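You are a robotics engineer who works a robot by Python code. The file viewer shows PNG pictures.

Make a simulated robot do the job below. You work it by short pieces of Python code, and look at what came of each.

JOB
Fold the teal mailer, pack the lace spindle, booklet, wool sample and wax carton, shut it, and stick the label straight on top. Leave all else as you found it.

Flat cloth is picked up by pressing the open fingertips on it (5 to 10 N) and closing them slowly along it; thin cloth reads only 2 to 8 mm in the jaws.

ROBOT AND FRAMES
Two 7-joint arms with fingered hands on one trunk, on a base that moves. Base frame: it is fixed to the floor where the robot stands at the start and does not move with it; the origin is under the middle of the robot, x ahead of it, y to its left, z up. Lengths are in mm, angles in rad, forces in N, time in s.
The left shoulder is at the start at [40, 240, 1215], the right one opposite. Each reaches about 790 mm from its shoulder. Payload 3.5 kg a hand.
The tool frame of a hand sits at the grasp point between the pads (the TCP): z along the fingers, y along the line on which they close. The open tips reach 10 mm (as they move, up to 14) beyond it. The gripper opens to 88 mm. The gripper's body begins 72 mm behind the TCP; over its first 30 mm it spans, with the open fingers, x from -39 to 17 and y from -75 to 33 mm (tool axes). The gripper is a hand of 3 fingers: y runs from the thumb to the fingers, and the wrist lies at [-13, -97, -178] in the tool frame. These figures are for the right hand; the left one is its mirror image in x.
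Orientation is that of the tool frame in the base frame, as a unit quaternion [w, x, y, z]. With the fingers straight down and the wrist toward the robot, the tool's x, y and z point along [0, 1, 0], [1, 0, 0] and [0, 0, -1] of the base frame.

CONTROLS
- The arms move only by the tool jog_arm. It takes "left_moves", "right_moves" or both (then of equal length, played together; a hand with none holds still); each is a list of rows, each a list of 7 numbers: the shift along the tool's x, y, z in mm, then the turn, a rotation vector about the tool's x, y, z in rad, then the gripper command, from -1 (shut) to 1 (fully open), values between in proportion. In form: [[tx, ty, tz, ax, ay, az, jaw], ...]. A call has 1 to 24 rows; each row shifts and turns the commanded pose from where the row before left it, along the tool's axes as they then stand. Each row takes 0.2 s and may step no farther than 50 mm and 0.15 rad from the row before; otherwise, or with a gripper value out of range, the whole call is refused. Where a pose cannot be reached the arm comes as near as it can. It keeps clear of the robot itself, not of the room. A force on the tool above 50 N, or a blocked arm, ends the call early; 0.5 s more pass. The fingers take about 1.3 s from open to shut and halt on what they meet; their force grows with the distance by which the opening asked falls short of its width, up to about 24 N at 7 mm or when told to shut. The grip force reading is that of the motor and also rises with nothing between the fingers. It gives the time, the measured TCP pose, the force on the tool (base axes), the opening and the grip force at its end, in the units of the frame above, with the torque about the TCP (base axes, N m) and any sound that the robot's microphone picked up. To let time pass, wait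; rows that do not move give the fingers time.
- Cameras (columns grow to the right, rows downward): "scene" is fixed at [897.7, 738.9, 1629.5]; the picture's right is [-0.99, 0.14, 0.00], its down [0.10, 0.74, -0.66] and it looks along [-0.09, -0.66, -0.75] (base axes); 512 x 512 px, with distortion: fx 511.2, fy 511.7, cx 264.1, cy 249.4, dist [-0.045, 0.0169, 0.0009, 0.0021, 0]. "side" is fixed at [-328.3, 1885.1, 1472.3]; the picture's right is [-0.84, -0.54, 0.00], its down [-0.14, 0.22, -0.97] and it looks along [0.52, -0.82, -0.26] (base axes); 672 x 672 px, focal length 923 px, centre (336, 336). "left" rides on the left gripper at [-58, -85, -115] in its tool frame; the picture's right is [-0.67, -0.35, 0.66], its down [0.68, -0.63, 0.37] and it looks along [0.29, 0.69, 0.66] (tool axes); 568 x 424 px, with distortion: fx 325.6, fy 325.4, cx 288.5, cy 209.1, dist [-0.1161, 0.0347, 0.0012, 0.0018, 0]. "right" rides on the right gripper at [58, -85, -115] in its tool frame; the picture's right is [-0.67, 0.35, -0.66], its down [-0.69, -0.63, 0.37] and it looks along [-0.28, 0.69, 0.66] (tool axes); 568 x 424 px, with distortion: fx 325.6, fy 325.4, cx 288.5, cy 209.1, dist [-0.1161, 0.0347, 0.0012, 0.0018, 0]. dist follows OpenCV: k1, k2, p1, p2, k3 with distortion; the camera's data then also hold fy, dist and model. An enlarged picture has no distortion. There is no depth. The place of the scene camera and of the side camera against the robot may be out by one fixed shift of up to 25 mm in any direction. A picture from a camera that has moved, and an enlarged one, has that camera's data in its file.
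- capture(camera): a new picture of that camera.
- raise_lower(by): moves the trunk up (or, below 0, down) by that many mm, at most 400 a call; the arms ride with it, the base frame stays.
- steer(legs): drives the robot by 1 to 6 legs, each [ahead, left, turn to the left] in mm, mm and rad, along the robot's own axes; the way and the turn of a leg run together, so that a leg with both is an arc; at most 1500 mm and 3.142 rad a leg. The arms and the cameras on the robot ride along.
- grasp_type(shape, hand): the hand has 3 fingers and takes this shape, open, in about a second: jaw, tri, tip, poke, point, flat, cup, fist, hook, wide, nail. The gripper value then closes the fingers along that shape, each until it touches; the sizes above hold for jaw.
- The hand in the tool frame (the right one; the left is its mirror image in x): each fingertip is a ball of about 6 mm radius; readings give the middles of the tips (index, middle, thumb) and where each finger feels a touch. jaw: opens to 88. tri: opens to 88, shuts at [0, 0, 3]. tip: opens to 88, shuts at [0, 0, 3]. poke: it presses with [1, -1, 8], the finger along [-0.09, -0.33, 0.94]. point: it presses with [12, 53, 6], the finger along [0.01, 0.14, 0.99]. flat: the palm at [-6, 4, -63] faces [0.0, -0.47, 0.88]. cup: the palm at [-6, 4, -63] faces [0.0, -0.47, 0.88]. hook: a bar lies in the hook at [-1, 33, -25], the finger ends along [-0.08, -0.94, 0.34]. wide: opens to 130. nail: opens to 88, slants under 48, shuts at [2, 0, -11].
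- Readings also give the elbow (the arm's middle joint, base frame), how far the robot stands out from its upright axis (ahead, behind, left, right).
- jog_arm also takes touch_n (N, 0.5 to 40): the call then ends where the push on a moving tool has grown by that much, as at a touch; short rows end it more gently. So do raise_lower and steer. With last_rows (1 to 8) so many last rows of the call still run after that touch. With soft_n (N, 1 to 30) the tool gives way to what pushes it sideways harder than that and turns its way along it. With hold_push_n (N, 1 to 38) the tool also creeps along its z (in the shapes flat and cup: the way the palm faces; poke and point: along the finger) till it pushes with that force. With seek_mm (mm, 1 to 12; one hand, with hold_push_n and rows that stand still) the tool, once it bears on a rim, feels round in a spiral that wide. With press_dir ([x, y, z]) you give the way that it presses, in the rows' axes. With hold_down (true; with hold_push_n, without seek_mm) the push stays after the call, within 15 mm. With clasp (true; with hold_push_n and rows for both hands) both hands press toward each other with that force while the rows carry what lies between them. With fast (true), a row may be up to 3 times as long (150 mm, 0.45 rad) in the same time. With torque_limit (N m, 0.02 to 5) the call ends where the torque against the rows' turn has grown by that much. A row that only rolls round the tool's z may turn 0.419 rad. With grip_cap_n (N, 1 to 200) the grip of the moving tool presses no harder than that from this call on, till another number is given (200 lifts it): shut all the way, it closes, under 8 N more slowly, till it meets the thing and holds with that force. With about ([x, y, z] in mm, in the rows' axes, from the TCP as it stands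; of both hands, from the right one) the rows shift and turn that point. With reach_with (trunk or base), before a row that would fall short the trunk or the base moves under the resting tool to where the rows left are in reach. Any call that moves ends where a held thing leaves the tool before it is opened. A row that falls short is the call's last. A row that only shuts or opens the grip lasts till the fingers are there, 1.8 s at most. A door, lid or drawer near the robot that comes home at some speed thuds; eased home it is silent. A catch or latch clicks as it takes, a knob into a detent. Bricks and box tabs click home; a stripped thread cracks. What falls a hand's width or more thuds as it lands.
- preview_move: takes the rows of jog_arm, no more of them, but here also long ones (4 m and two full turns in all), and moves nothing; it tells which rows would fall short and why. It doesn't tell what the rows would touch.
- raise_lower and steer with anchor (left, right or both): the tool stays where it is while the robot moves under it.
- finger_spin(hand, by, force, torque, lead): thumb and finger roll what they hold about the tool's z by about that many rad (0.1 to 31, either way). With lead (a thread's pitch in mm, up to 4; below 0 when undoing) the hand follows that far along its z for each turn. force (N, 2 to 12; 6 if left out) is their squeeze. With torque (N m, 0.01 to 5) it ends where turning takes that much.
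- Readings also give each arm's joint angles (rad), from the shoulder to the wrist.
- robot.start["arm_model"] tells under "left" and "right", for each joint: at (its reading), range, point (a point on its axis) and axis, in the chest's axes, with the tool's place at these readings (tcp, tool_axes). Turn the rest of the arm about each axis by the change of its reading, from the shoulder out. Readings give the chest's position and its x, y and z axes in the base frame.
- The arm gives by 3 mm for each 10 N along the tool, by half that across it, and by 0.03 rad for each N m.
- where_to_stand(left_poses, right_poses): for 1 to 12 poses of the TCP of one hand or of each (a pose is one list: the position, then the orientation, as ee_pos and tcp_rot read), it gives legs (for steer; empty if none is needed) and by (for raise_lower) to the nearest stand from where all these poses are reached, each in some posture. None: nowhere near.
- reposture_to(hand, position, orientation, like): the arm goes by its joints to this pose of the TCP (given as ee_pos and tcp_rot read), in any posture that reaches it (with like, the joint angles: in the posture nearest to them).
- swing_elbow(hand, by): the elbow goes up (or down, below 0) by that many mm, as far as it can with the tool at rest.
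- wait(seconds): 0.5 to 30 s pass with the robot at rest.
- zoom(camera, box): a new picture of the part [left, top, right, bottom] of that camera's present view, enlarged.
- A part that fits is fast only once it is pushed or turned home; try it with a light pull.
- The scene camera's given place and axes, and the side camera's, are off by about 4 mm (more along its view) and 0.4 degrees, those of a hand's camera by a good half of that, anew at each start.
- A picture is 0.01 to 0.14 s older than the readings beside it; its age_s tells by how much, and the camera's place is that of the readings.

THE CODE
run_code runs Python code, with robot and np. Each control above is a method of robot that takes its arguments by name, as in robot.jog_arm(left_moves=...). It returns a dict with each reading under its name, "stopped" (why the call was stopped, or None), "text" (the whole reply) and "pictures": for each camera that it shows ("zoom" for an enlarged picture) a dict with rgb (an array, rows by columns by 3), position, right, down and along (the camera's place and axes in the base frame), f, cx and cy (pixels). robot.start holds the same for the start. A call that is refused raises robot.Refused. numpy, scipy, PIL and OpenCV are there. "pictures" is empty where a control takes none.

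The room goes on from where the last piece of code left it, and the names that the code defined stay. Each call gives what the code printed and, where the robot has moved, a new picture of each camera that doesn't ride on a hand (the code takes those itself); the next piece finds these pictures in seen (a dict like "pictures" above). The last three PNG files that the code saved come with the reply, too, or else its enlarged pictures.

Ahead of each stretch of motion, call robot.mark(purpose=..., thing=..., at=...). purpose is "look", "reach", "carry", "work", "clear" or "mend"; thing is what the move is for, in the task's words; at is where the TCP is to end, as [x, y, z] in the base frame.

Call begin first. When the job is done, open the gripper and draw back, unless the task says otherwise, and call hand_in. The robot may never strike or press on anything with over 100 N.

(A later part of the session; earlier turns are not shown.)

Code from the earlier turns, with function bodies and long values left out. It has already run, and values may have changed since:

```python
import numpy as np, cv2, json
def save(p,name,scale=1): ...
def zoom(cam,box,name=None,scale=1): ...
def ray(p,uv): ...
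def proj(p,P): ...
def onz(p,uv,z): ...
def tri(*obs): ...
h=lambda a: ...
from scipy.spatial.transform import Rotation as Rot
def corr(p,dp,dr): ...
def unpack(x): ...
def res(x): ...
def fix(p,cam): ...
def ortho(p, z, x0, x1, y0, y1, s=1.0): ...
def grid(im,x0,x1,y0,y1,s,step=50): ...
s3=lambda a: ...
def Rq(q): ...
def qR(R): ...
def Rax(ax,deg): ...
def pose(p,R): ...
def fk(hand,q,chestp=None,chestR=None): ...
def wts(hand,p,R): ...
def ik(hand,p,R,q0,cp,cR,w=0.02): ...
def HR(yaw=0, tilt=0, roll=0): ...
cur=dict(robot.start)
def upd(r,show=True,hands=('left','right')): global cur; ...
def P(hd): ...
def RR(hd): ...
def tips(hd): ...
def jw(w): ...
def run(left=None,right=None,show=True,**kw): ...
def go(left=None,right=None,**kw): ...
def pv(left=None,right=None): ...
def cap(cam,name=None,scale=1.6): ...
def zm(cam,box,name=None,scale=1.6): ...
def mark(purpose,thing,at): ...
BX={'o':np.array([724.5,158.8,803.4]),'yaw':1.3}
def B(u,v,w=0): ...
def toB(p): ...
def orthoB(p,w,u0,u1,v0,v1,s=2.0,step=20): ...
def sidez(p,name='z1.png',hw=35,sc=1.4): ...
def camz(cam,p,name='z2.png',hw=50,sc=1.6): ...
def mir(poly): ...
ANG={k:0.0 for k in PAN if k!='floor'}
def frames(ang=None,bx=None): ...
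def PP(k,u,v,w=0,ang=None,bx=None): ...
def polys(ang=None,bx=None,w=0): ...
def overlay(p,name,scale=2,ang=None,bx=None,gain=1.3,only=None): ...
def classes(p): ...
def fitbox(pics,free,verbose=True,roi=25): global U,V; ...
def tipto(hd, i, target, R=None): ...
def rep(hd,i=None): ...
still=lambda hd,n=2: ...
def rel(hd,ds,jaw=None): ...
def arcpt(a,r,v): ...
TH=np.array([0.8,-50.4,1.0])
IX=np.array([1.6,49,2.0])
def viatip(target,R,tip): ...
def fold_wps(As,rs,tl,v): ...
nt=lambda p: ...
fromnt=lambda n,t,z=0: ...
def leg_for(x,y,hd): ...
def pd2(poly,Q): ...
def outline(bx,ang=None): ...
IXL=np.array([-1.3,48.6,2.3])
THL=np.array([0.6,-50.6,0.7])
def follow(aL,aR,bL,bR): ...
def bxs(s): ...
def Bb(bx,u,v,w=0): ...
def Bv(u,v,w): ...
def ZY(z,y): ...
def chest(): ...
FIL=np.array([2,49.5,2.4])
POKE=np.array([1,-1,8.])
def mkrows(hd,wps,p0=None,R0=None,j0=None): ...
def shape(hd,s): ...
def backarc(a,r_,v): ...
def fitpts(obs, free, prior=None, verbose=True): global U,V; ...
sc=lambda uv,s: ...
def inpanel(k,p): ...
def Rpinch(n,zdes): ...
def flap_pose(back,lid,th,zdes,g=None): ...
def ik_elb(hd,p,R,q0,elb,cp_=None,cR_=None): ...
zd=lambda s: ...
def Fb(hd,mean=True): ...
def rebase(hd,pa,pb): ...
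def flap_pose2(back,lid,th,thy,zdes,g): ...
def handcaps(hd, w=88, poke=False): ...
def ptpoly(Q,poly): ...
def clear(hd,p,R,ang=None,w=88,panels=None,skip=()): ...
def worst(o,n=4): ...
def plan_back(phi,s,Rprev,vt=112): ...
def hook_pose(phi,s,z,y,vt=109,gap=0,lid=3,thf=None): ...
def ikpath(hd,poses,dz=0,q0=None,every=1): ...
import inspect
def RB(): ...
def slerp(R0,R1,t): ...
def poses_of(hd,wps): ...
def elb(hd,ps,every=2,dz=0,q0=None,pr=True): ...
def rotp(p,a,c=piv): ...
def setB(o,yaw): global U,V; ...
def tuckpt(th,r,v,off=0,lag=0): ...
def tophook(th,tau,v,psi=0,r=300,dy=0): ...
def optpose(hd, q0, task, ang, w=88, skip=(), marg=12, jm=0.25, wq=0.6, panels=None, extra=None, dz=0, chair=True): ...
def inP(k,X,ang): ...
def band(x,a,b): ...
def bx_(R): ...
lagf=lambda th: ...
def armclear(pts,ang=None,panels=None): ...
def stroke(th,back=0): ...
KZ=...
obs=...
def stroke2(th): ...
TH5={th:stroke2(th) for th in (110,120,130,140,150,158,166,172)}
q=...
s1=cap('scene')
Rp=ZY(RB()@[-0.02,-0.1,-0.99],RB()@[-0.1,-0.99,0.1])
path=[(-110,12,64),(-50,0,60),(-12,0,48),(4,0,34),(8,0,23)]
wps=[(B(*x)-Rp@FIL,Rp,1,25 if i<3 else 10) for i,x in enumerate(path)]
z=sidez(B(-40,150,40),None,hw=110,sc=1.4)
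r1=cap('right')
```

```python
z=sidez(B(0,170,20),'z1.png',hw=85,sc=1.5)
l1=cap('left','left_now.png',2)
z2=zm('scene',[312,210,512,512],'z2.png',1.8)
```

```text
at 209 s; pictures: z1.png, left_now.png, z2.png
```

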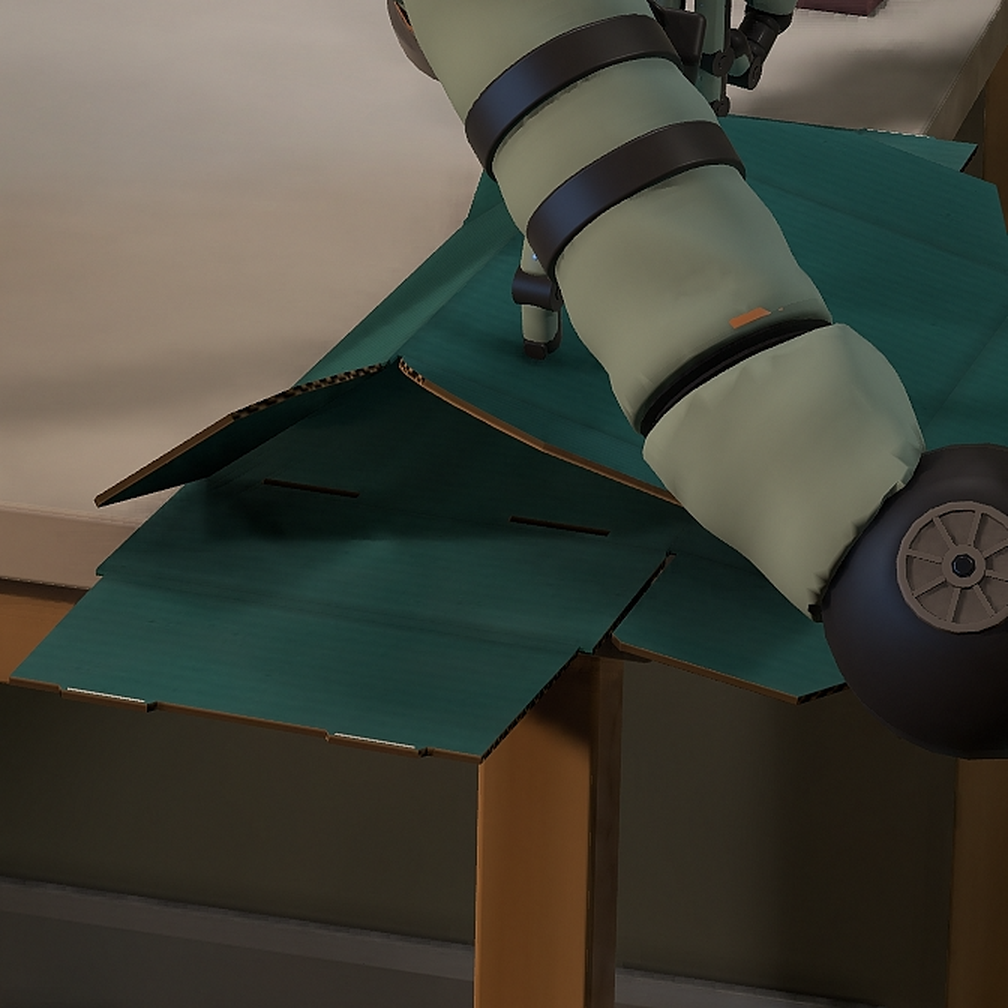

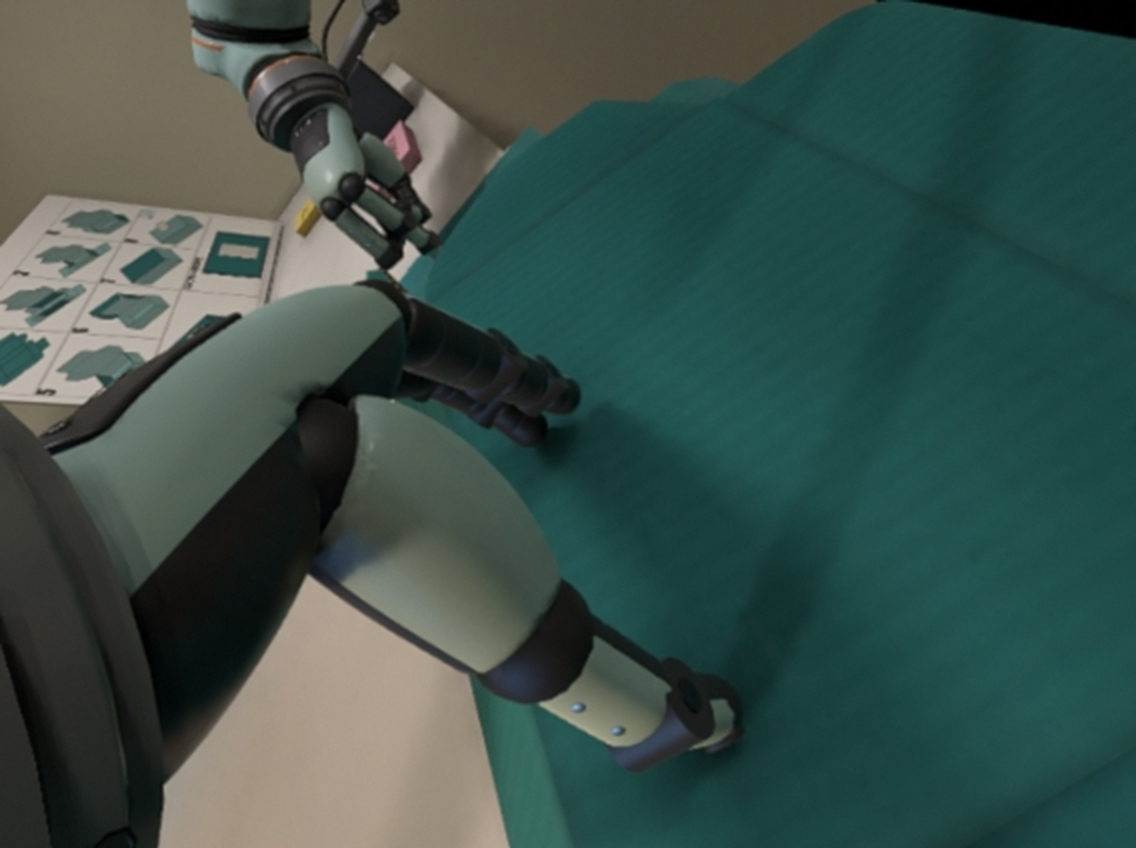

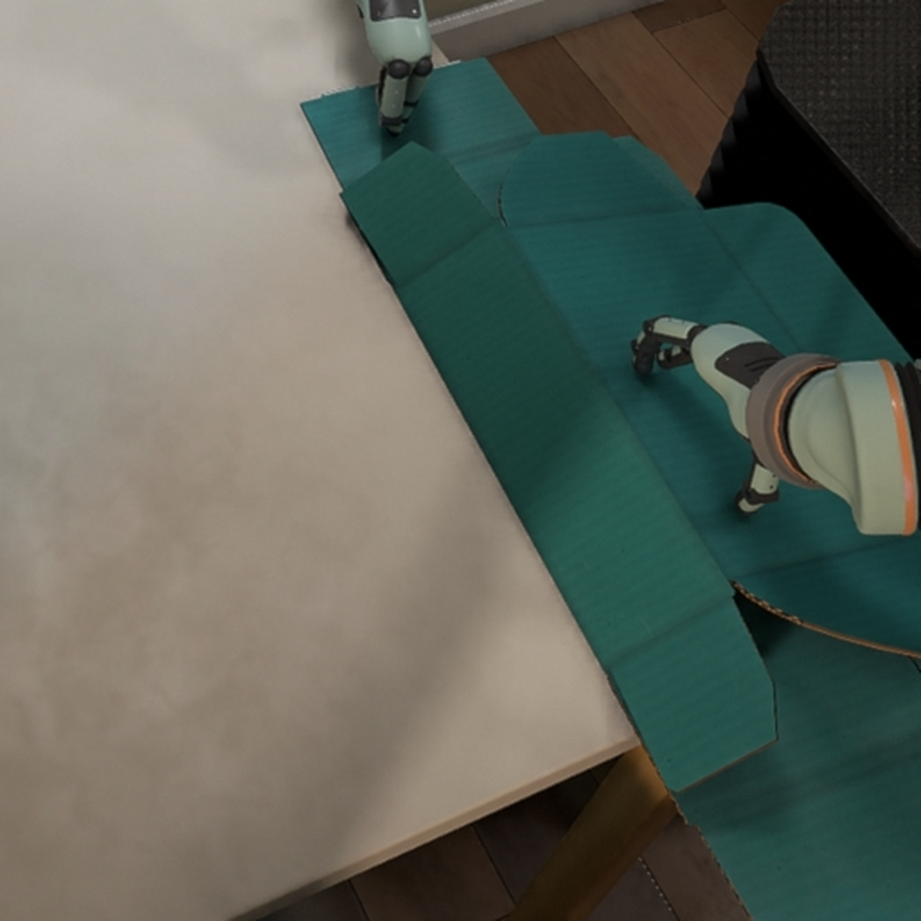

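```python
ANG.update(back=130,lid=70,front=0)
obs=[(z,sc((12,680),1.5),'iL',(75.5,309.5,0)),(z,sc((484,757),1.5),'iL',(-75.5,309.5,0)),(z,sc((265,481),1.5),'floor',(60,131.5,0)),(z,sc((608,532),1.5),'floor',(-60,131.5,0)),
(z2,sc((301,104),1.8),'iR',(75.5,-309.5,0)),(z2,sc((486,58),1.8),'iR',(-75.5,-309.5,0)),
(z,sc((400,360),1.5),'lid',(167,127,-1.5)),(z2,sc((735,583),1.8),'lid',(167,127,-1.5)),(z2,sc((505,224),1.8),'lid',(167,-127,-1.5)),(z2,sc((704,209),1.8),'lid',(325,-124,-3)),
(z2,sc((777,741),1.8),'ebL',(146.5,212,-3)),(z,sc((232,414),1.5),'ebL',(146.5,212,-1.5)),(z2,sc((412,142),1.8),'ebR',(146.5,-212,-3)),(z,sc((799,699),1.5),'efL',(-146.5,212,-1.5))]
fitpts(obs,['x','y','yaw','back','lid','ebL','ebR','front'])
print(nt(BX['o']))
overlay(z,'o1.png',1.5); overlay(z2,'o2.png',1.8)
print([toB(t).round() for t in tips('left')], worst(clear('left',P('left'),RR('left')),4), cur['left_elbow'])
```

```text
fit [520.07 274.93 803.4 ] 10.67 {'front': np.float64(-6.8), 'back': np.float64(141.9), 'lid': np.float64(51.4), 'ebL': np.float64(-15.1), 'flL': np.float64(-23.7), 'ebR': np.float64(-15.4)} res [0.3 0.9 0.9 1.6 0.7 0.3 1.  2.2 3.4 1.8 0.8 0.9 0.1 0.7]
[572.81 133.95]
[array([-29.,  -3.,  52.]), array([-14.,  -5.,  49.]), array([-25.,  91.,  46.])] [('t3/lid', -1.8), ('m3/lid', 0.6), ('i3/lid', 4.9), ('t2/lid', 13.8)] [264.2, 487.2, 853.7]
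at 209 s; pictures: o1.png, o2.png
```

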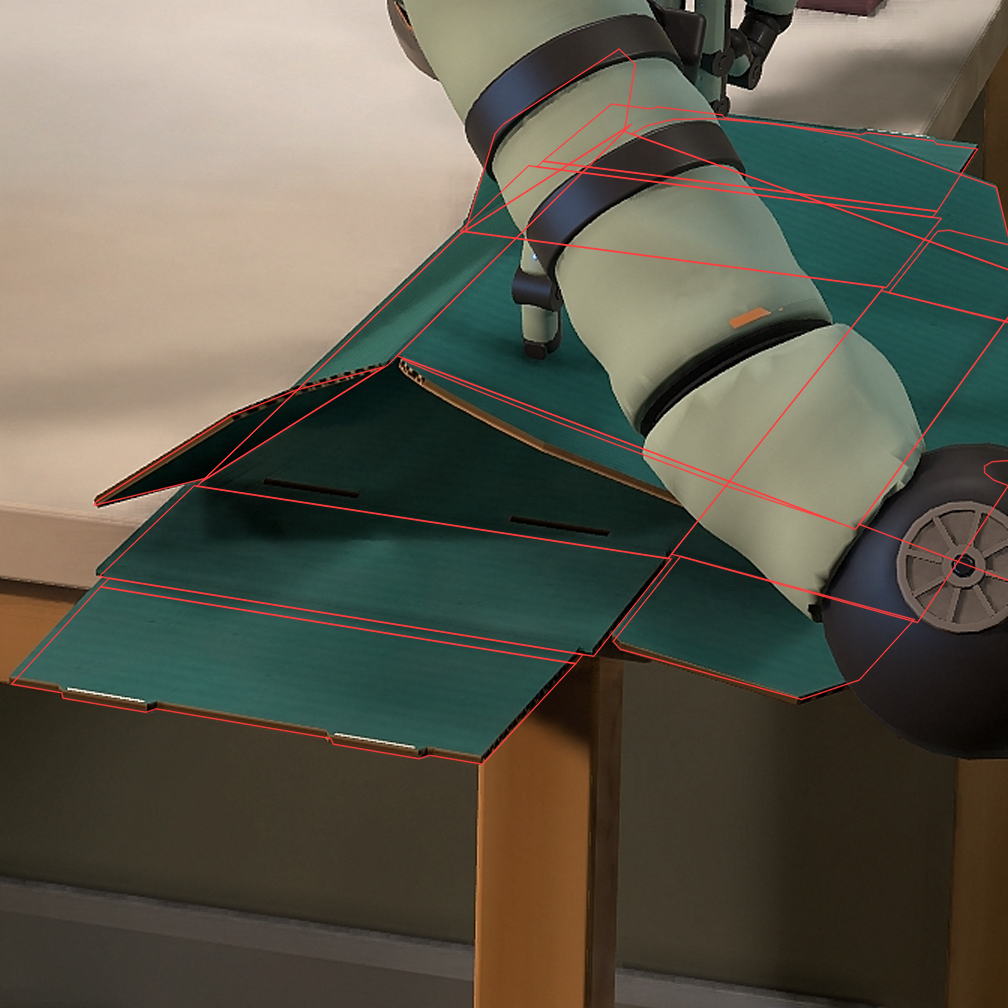

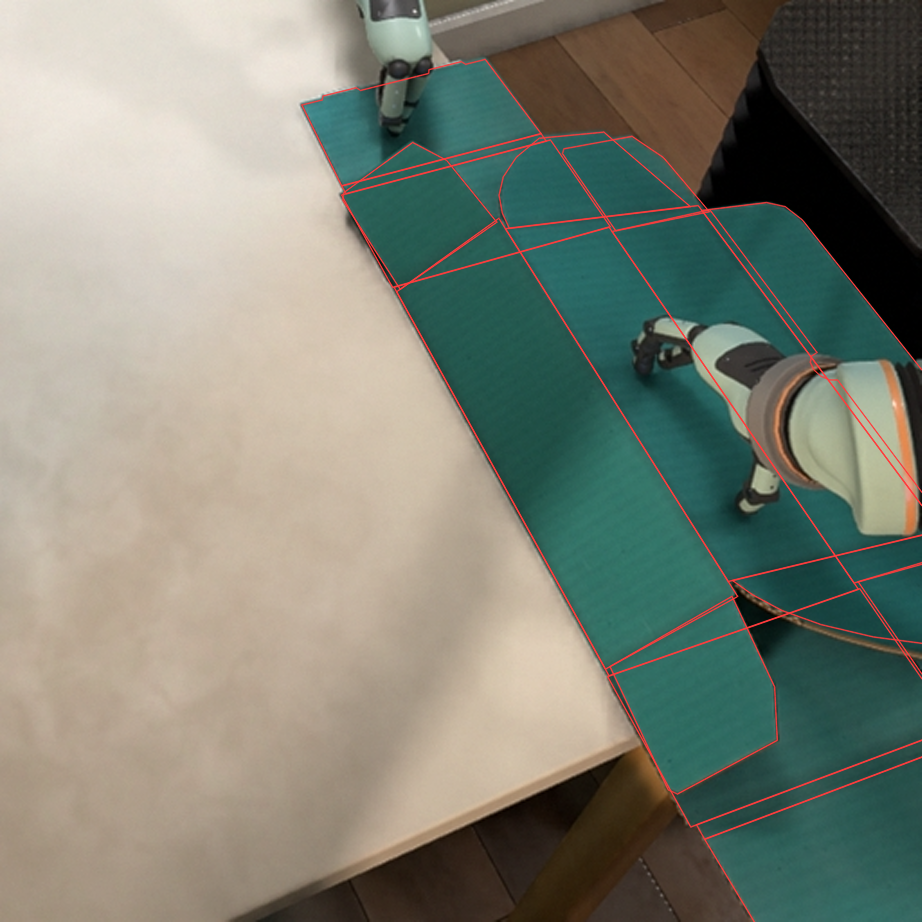

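```python
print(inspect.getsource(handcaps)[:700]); print(POKE,IX,IXL,TH,THL)
ANG.update(tuck=0)
A=lambda **k:{**ANG,**k}
def wallpt(th,r,v,off): return PP('back',81.5+r,v,-3-off,ang=A(back=th))
SH=np.array([2,6,3.])   # finger tips, jaw shut (left)
for z_,y_ in [((-.4,-.3,-.87),(0.1,-.95,.3)),((-.45,-.4,-.8),(.35,-.9,.25)),((-.5,-.2,-.84),(.5,-.86,-.1)),((-.55,-.3,-.78),(.6,-.78,-.12)),((-.6,-.2,-.77),(.3,-.95,0))]:
    R=ZY(RB()@z_,RB()@y_)
    for v in (60,100):
        p=wallpt(136,62,v,12)-R@SH
        for it in range(60):
            m=min(x for k,x in clear('left',p,R,A(back=136),0,panels=['back']).items())
            if m<0.2: break
            p=p+frames(A(back=136))['back'][0][:,2]*m*0.8
        q,e,ea,pts=ik('left',p,R,np.array(cur['left_joint angles']),*chest(),0.005)
        print(z_,v,toB(p).round(),round(e,1),q.round(2),nt(pts[3]).round(),round(pts[3][2]),worst(clear('left',p,R,A(back=136,lid=-45),0,panels=['lid','flL','tuck','ebL']),2),worst(clear('left',p,R,A(back=136),0,panels=['back']),3),worst(armclear(pts,A(back=136,lid=-45)),2))
```

```text
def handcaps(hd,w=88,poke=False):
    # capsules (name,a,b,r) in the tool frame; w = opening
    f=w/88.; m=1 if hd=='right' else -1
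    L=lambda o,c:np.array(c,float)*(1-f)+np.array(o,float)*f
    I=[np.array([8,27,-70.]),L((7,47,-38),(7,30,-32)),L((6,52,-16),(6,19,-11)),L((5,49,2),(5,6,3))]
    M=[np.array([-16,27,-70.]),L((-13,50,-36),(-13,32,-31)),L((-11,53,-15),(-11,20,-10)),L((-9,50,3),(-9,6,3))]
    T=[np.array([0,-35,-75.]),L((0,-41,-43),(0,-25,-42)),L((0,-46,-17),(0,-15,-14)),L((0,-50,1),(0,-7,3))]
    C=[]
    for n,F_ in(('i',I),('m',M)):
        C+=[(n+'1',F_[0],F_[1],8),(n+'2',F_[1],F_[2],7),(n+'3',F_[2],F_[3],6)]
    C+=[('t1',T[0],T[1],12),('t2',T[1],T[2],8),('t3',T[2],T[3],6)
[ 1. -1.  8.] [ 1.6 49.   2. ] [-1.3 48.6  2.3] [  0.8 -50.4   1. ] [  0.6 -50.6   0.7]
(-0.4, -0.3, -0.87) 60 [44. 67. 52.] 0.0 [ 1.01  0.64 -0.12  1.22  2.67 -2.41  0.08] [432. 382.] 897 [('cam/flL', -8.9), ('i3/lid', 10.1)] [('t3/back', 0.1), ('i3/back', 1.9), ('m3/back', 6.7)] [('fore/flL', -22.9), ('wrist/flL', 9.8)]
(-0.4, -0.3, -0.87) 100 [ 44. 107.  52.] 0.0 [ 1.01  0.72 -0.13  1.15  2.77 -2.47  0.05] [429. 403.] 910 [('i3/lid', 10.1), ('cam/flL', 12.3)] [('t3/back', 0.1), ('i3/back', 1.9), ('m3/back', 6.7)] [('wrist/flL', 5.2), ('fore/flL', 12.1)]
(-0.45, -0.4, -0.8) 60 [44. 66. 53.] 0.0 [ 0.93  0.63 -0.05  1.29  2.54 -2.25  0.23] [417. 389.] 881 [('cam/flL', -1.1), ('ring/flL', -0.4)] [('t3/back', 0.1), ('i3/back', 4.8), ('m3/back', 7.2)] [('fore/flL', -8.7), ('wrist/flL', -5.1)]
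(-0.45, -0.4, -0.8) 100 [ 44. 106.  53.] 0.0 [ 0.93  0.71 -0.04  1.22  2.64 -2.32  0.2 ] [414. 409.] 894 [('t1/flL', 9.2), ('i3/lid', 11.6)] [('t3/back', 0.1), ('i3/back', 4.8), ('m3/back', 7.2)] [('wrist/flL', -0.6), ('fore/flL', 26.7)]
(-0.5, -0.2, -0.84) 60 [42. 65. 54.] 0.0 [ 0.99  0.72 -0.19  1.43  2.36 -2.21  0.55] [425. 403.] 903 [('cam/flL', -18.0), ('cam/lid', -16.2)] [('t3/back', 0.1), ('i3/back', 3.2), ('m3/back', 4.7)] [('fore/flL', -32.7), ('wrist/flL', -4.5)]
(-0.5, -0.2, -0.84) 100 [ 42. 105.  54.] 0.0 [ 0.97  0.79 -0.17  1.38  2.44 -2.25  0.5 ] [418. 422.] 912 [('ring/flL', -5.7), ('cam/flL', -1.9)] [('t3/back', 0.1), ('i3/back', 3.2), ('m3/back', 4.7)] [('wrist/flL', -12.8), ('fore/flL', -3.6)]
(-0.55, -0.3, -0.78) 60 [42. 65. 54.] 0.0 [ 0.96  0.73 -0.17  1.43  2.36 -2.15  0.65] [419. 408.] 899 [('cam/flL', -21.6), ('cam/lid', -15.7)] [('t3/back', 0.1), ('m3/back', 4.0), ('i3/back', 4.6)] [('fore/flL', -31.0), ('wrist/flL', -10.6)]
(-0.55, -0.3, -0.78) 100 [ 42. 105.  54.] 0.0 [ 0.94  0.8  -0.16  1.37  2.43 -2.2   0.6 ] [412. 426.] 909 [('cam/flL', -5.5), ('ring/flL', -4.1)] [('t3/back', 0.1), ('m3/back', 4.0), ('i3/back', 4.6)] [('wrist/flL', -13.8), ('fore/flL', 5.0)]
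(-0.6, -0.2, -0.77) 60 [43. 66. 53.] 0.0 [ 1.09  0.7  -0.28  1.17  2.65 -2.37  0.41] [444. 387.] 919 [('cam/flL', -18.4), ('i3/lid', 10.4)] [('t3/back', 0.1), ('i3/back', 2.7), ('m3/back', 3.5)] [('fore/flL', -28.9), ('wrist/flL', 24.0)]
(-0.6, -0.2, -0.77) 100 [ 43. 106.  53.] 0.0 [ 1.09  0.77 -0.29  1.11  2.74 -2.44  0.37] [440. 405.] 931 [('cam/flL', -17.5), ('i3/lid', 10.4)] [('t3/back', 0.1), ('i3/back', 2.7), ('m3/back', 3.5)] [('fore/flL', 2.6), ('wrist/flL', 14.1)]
at 209 s; pictures: none, as the robot has not moved
```

```python
Rb=ZY(RB()@[-.45,-.42,-.79],RB()@[0.2,-.9,.33])
def bracep(th,v=112,r=60,R=Rb):
    p=wallpt(th,r,v,14)-R@SH
    for it in range(60):
        m=min(x for k,x in clear('left',p,R,A(back=th),0,panels=['back']).items())
        if m<0.2: break
        p=p+frames(A(back=th))['back'][0][:,2]*m*0.8
    return p
p=bracep(140); q,e,ea,pts=ik('left',p,Rb,np.array(cur['left_joint angles']),*chest(),0.005)
print(toB(p).round(),e,q,worst(clear('left',p,Rb,A(back=140,lid=-43),0,panels=['lid','flL','tuck','ebL']),3),worst(armclear(pts,A(back=140,lid=-43)),2))
PK=np.array([1.5,1,2.4])
KR=np.array([(168,.45,.8,-.15,.1,.3,.95),(150,.45,.8,-.2,.0,.35,.93),(125,.45,.8,-.3,-.05,.45,.9),(98,.45,.8,-.3,-.05,.45,.9)])
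def lift(phi,off=6,back=140,v=-92,uu=372):
    k=[np.interp(-phi,-KR[:,0],KR[:,i]) for i in range(1,7)]; R=ZY(RB()@k[:3],RB()@k[3:])
    a=A(back=back,lid=phi-back)
    return PP('tuck',uu,v,off,ang=a)-R@PK,R,a
for KR in [np.array([(168,.3,.85,.1,-.1,-.1,1),(98,.4,.85,-.2,0,.2,1)]),np.array([(168,.1,.9,.15,.9,0,.3),(98,.35,.85,-.3,0.3,.2,.9)]),np.array([(168,0,.9,.15,-.3,-.1,.9),(98,.35,.8,-.4,-0.3,.5,.8)])]:
    q=np.array(cur['right_joint angles']); print()
    for phi in (168,150,125,98):
        p,R,a=lift(phi); q,e,ea,pts=ik('right',p,R,q,*chest(),0.005)
        print(phi,toB(p).round(),round(e,1),q.round(2),nt(pts[3]).round(),round(pts[3][2]),worst(clear('right',p,R,a,0),5),worst(armclear(pts,a),1))
```

```text
[ 42. 119.  48.] 0.002074766785441835 [ 0.97  0.72 -0.08  1.08  2.82 -2.45  0.09] [('t3/ebL', 5.2), ('t2/ebL', 8.3), ('t1/flL', 11.9)] [('wrist/flL', 22.7), ('fore/flL', 35.3)]

168 [-186.  -95.   87.] 0.0 [ 0.66  0.76 -1.36  2.14  0.49  1.05 -0.71] [ 292. -386.] 832 [('m3/tuck', -7.5), ('i3/tuck', -7.2), ('i2/tuck', -2.4), ('m2/tuck', 3.1), ('i1/tuck', 5.0)] [('wrist/efR', 16.0)]
150 [-165.  -95.  148.] 0.0 [ 0.72  0.83 -1.22  2.35  0.88  0.77 -0.81] [ 307. -401.] 853 [('i3/tuck', -7.4), ('i2/tuck', -6.1), ('m3/tuck', -5.3), ('i1/tuck', 1.3), ('m2/tuck', 3.8)] [('wrist/efR', 49.6)]
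125 [-107.  -95.  217.] 0.0 [ 1.02  0.96 -1.13  2.45  1.54  0.71 -1.06] [ 367. -413.] 929 [('m3/tuck', -3.8), ('i2/tuck', -3.7), ('i3/tuck', -2.7), ('m2/tuck', 1.0), ('t3/tuck', 3.0)] [('wrist/flR', 45.8)]
98 [-18. -95. 256.] 0.0 [ 1.27  1.05 -1.07  2.26  1.8   0.56 -0.89] [ 396. -416.] 999 [('m2/tuck', -8.0), ('m3/tuck', -5.5), ('t3/tuck', -0.4), ('i3/tuck', 2.2), ('m1/tuck', 5.0)] [('wrist/flR', 34.2)]

168 [-187.  -94.   86.] 0.0 [ 0.23  0.63 -1.12  2.37  1.38  0.6  -0.17] [ 170. -367.] 787 [('i3/tuck', -7.2), ('i2/tuck', -5.9), ('i1/tuck', 0.2), ('m2/tuck', 2.6), ('m1/tuck', 2.7)] [('wrist/efR', 62.8)]
150 [-166.  -94.  147.] 3.3 [-0.01  0.31 -0.78  2.49  2.84  0.18 -1.79] [ 100. -282.] 760 [('m3/tuck', -7.5), ('i3/tuck', -7.2), ('m2/tuck', -6.9), ('i2/tuck', 0.2), ('m1/tuck', 2.6)] [('wrist/tuck', 80.5)]
125 [-107.  -95.  216.] 9.4 [ 0.47  0.44 -0.65  2.49  2.84  0.44 -1.96] [ 256. -316.] 777 [('i3/tuck', -7.0), ('m3/tuck', -6.9), ('i2/tuck', -2.5), ('m2/tuck', 3.9), ('i1/tuck', 5.1)] [('wrist/flR', 57.9)]
98 [-19. -95. 256.] 0.0 [ 1.01  0.85 -0.7   2.33  2.84  0.47 -1.74] [ 381. -394.] 920 [('m3/tuck', -3.8), ('m2/tuck', -1.1), ('i2/tuck', -0.8), ('i3/tuck', 0.2), ('t3/tuck', 2.0)] [('wrist/flR', 49.9)]

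168 [-185.  -94.   87.] 0.0 [ 0.99  0.78 -1.51  1.95  0.19  1.32 -0.52] [ 371. -373.] 884 [('ring/efR', -25.8), ('i3/tuck', -6.9), ('m3/tuck', -5.4), ('i2/tuck', -5.1), ('i1/tuck', 3.8)] [('wrist/efR', -31.9)]
150 [-164.  -95.  149.] 0.0 [ 1.1   0.95 -1.42  2.22  0.55  0.96 -0.51] [ 379. -406.] 937 [('i2/tuck', -8.4), ('i3/tuck', -7.4), ('m3/tuck', -3.8), ('i1/tuck', 1.0), ('t3/tuck', 4.1)] [('wrist/flR', 15.5)]
125 [-106.  -95.  218.] 0.0 [ 1.33  1.13 -1.27  2.34  1.08  0.59 -0.49] [ 388. -429.] 1019 [('m3/tuck', -3.6), ('i2/tuck', -0.2), ('m2/tuck', -0.1), ('t3/tuck', 0.5), ('i3/tuck', 0.8)] [('wrist/flR', 25.6)]
98 [-18. -95. 257.] 0.0 [ 1.67  1.21 -1.34  2.16  1.16  0.36 -0.16] [ 397. -420.] 1100 [('m3/tuck', -7.4), ('m2/tuck', -5.5), ('t3/tuck', -3.0), ('t2/tuck', -1.3), ('i3/tuck', 4.0)] [('wrist/flR', 55.6)]
at 209 s; pictures: none, as the robot has not moved
```

```python
R0=RR('left')
Ra=slerp(R0,Rb,0.5)
t0=toB(P('left')+R0@FIL); print(t0)
wps=[(B(-15,15,70)-slerp(R0,Rb,0.25)@np.array([2,40,3.]),slerp(R0,Rb,0.25),0.55,-3),(B(8,65,74)-slerp(R0,Rb,0.65)@np.array([2,22,3.]),slerp(R0,Rb,0.65),-0.25,-3),(B(30,106,77)-Rb@SH,Rb,-1,-4),(B(41,112,69)-Rb@SH,Rb,-1,-1)]
for p,R,j in poses_of('left',wps): print(toB(p).round(),round(j,1),[toB(p+R@b).round() for n,a,b,r in handcaps('left',(j+1)*44) if n in('i3','m3','t3')])
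print(toB(bracep(140)+Rb@SH))
r=pv(left=wps)
assert 'every row' in r['text']
mark('mend','teal mailer',bracep(140))
r=run(right=still('right',2),hold_push_n=22,hold_down=True)
r=go(left=wps)
r=go(left=[(bracep(140),Rb,-1,6)],touch_n=5)
z=sidez(B(0,170,50),'z1.png',hw=100,sc=1.5); z2=zm('scene',[312,210,512,512],'z2.png',1.8); r1=cap('right','right_now.png',2)
```

```text
[-22.25  -4.52  51.68]
[-22.  48.  56.] 0.8 [array([-27.,   3.,  59.]), array([-13.,   2.,  57.]), array([-22.,  95.,  51.])]
[-20.  52.  62.] 0.7 [array([-24.,   9.,  65.]), array([-10.,   8.,  63.]), array([-21.,  95.,  55.])]
[-18.  55.  67.] 0.6 [array([-22.,  16.,  72.]), array([-8., 15., 69.]), array([-19.,  95.,  60.])]
[-10.  66.  69.] 0.3 [array([-14.,  32.,  74.]), array([-0., 32., 70.]), array([-13.,  99.,  60.])]
[-3. 76. 70.] 0.0 [array([-6., 49., 76.]), array([ 7., 48., 71.]), array([ -6., 104.,  61.])]
[ 4. 87. 71.] -0.3 [array([ 2., 65., 77.]), array([15., 65., 72.]), array([  1., 108.,  63.])]
[10. 93. 73.] -0.4 [array([ 7., 75., 78.]), array([20., 75., 72.]), array([  7., 111.,  65.])]
[ 16. 100.  75.] -0.6 [array([13., 86., 79.]), array([26., 86., 73.]), array([ 13., 113.,  68.])]
[ 22. 106.  76.] -0.8 [array([19., 96., 80.]), array([31., 96., 73.]), array([ 19., 115.,  70.])]
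[ 28. 113.  78.] -1.0 [array([ 24., 106.,  80.]), array([ 36., 106.,  74.]), array([ 25., 118.,  73.])]
[ 39. 119.  70.] -1.0 [array([ 35., 112.,  72.]), array([ 47., 112.,  66.]), array([ 36., 124.,  65.])]
[ 44.1  112.    47.28]
11 rows: every row is in reach
left fingertips at the last pose, as now bent (base frame): [[553.0, 358.0, 873.0], [566.0, 359.0, 866.0], [523.0, 440.0, 837.0]]
t 212.0 stopped: None
 left pos [488.9, 314.0, 855.2] F [-1.9, -0.5, 4.5] T [0.23, 0.04, 0.06] w 77.2 g 0.1
 right pos [589.9, 19.9, 811.0] F [-1.0, -0.8, 21.1] T [0.21, 0.07, 0.05] w 0.2 g 0.2
  left_mean force: [-0.54, -0.16, 4.24]
  left_touch: [None, None, [4.5, -49.7, 6.8]]
  right_mean force: [-1.08, -0.21, 17.54]
  right_still pressing with: 22
  right_touch: [[2.9, 7.2, 9.3], None, None]
  right joints allow a turn about the tool's z of: [0.175, -4.189]
  stops so far: 1, the hardest at 52 N
t 215.4 stopped: None
 left pos [541.5, 404.5, 855.4] F [2.1, -0.9, 1.3] T [0.0, 0.0, 0.03] w 0.0 g 21.4
 right pos [590.2, 20.9, 810.9] F [-2.5, -0.1, 21.2] T [0.15, 0.04, 0.01] w 0.2 g 0.1
  right_still pressing with: 22
  right_touch: [[3.9, 5.1, 9.5], None, None]
  left joints allow a turn about the tool's z of: [0.0, -3.142]
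  stops so far: 1, the hardest at 52 N
t 216.3 stopped: None
 left pos [538.0, 397.4, 852.4] F [1.9, -0.9, 3.9] T [-0.02, 0.04, 0.02] w 0.0 g 23.9
 right pos [590.1, 20.2, 811.0] F [-1.7, 0.5, 21.0] T [0.16, 0.12, 0.0] w 0.2 g 0.0
  right_still pressing with: 22
  right_touch: [[4.2, 7.6, 9.4], None, None]
  left joints allow a turn about the tool's z of: [0.0, -3.142]
  stops so far: 1, the hardest at 52 N
at 216 s; pictures: scene, side, z1.png, z2.png, right_now.png
```

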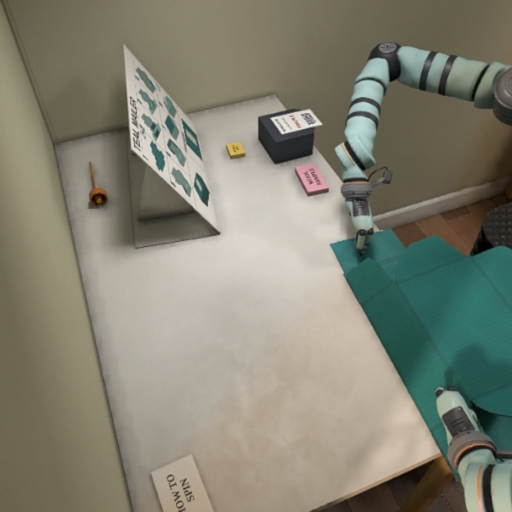

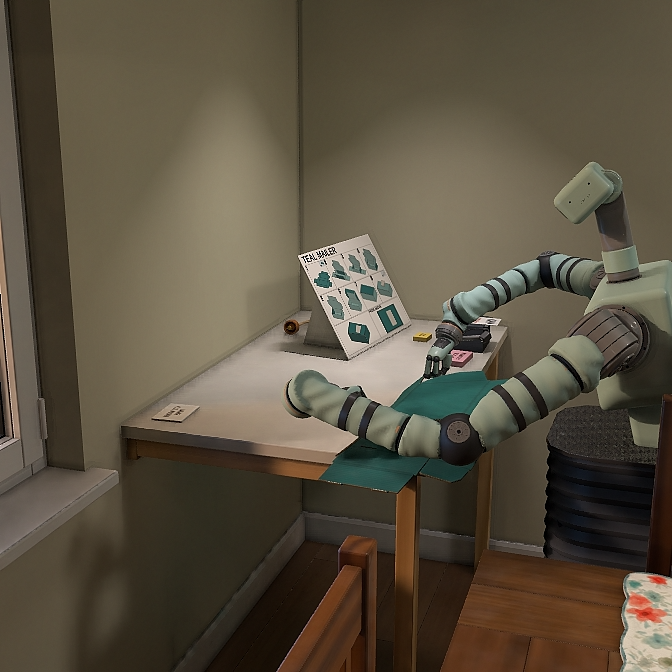

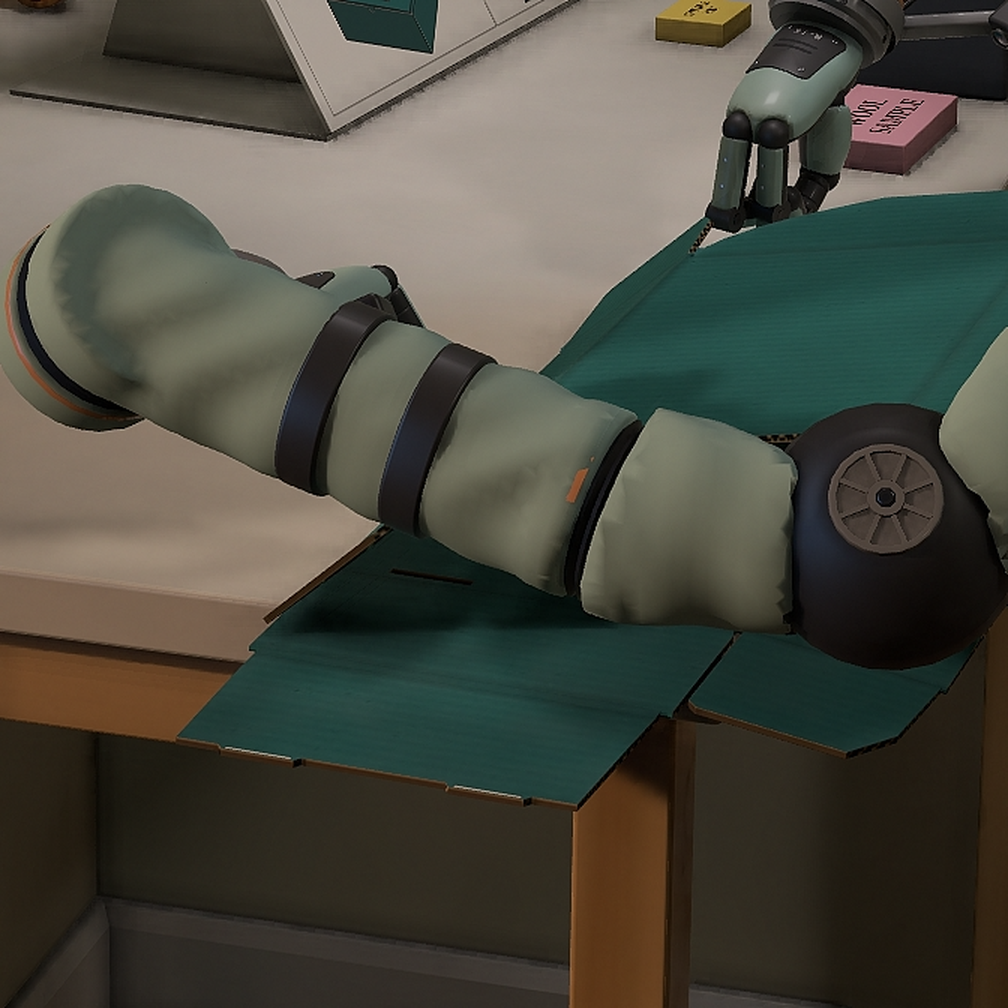

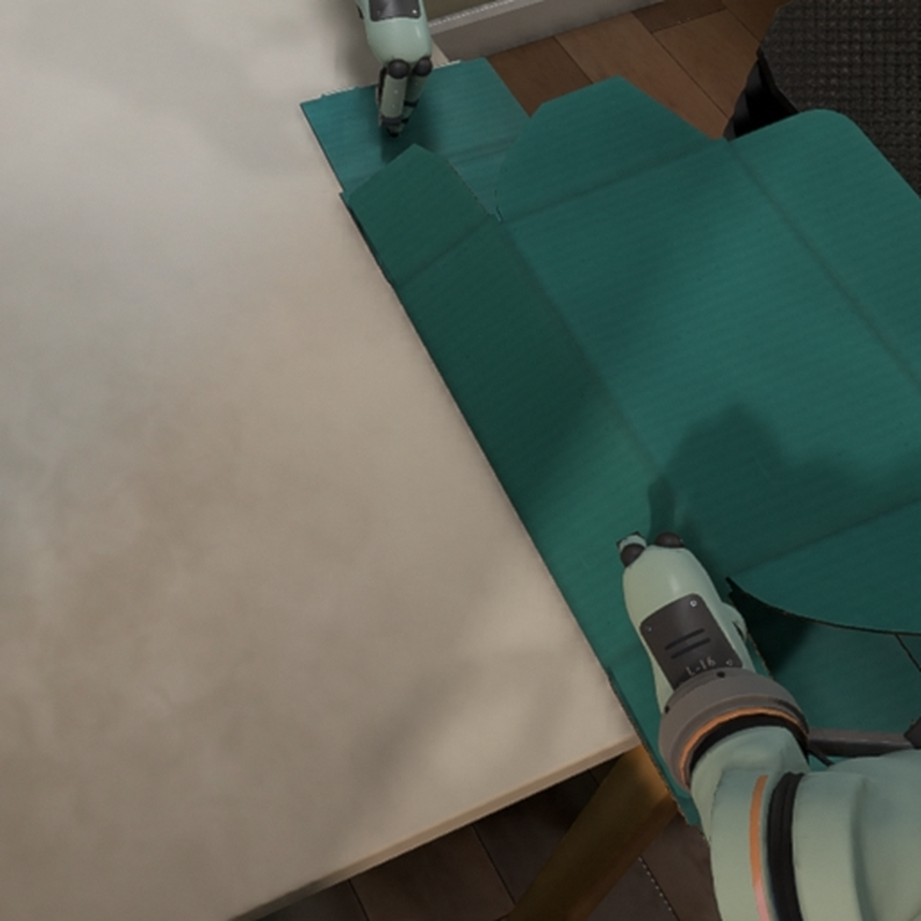

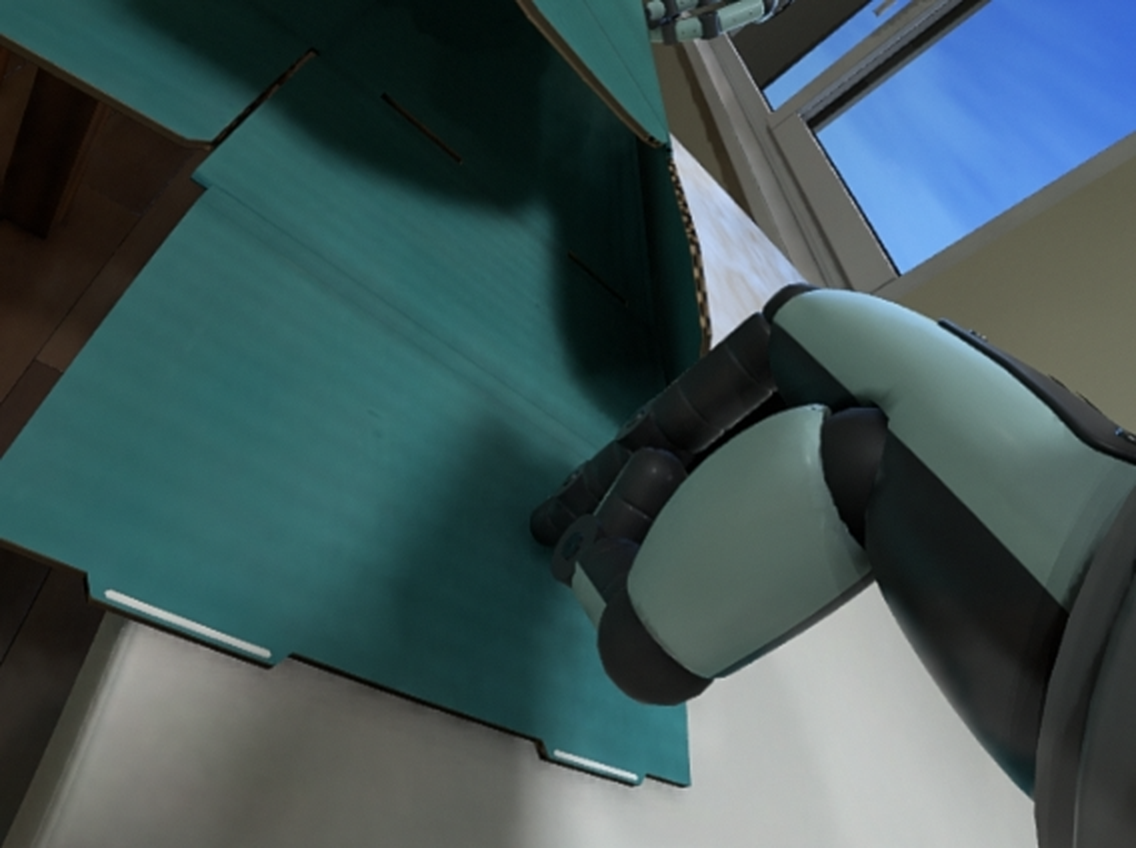

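```python
print(r['text'])
print(np.degrees(Rot.from_matrix(Rb.T@RR('left')).as_rotvec()))
print([toB(t).round(1) for t in tips('left')])
ANG.update(back=140,lid=25,front=0)
obs=[(z,sc((178,739),1.5),'iL',(75.5,309.5,0)),(z,sc((577,804),1.5),'iL',(-75.5,309.5,0)),(z,sc((392,571),1.5),'floor',(60,131.5,0)),
(z2,sc((301,104),1.8),'iR',(75.5,-309.5,0)),(z2,sc((486,58),1.8),'iR',(-75.5,-309.5,0)),
(z2,sc((728,578),1.8),'lid',(167,127,-1.5)),(z2,sc((498,219),1.8),'lid',(167,-127,-1.5)),(z2,sc((727,140),1.8),'lid',(325,-124,-3)),(z2,sc((619,76),1.8),'flR',(292,-201,-3)),
(z2,sc((414,145),1.8),'ebR',(146.5,-212,-3)),(z,sc((848,752),1.5),'efL',(-146.5,212,-1.5))]
fitpts(obs,['x','y','yaw','back','lid','ebR','front'])
overlay(z2,'o2.png',1.8)
pv(left=[(P('left'),None,-1)]);
```

```text
t: 216.3
left_ee_pos: [538.0, 397.4, 852.4]
left_tcp_rot: [0.229, 0.933, 0.15, -0.233]
left_contact_force: [1.9, -0.9, 3.9]
left_torque: [-0.02, 0.04, 0.02]
left_grip_width: 0.0
left_finger_force: 23.9
left_shape: jaw
left_fingertips: [[-6.6, 3.7, 4.0], [9.3, -0.9, 1.1], [0.7, 1.4, 0.6]]
left_joint angles: [0.963, 0.723, -0.075, 1.105, 2.822, -2.44, 0.096]
left_elbow: [300.5, 500.4, 899.7]
right_ee_pos: [590.1, 20.2, 811.0]
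right_tcp_rot: [0.003, 0.05, 0.994, 0.094]
right_contact_force: [-1.7, 0.5, 21.0]
right_still pressing with: 22
right_torque: [0.16, 0.12, 0.0]
right_grip_width: 0.2
right_finger_force: 0.0
right_shape: poke
right_fingertips: [[1.4, 3.7, 2.9], [-7.6, -2.9, -40.1], [5.0, -2.1, -33.9]]
right_touch: [[4.2, 7.6, 9.4], -, -]
right_joint angles: [1.312, 1.307, -1.257, 1.969, 2.025, -0.632, -0.396]
right_elbow: [458.3, -352.2, 1045.1]
left joints allow a turn about the tool's z of: [0.0, -3.142]
trunk travel left (down, up): [-141.0, 313.0]
robot x, y, heading: [77.3, 46.8, 0.211]
stands out: [657.0, 257.0, 469.0, 546.0]
chest position: [122.3, 61.3, 1057.3]
chest axes: [[0.9455, 0.2, -0.257], [-0.2071, 0.9783, -0.0005], [0.2514, 0.0537, 0.9664]]
stops so far: 1, the hardest at 52 N
[-0.1  -0.2  -0.33]
[array([ 33.6, 111.9,  50.5]), array([ 47.6, 117.5,  43.1]), array([ 40.9, 115.5,  48.7])]
fit [519.86 274.56 803.4 ] 10.7 {'front': np.float64(-5.7), 'back': np.float64(134.4), 'lid': np.float64(35.9), 'ebL': np.float64(-15.1), 'flL': np.float64(-23.7), 'ebR': np.float64(-2.4)} res [0.3 0.9 0.5 0.8 0.4 1.7 2.7 0.6 1.  0.5 0.4]
1 rows: every row is in reach
left fingertips at the last pose, as now bent (base frame): [[533.0, 391.0, 852.0], [545.0, 399.0, 845.0], [539.0, 395.0, 851.0]]
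at 216 s; pictures: scene, side, o2.png
```

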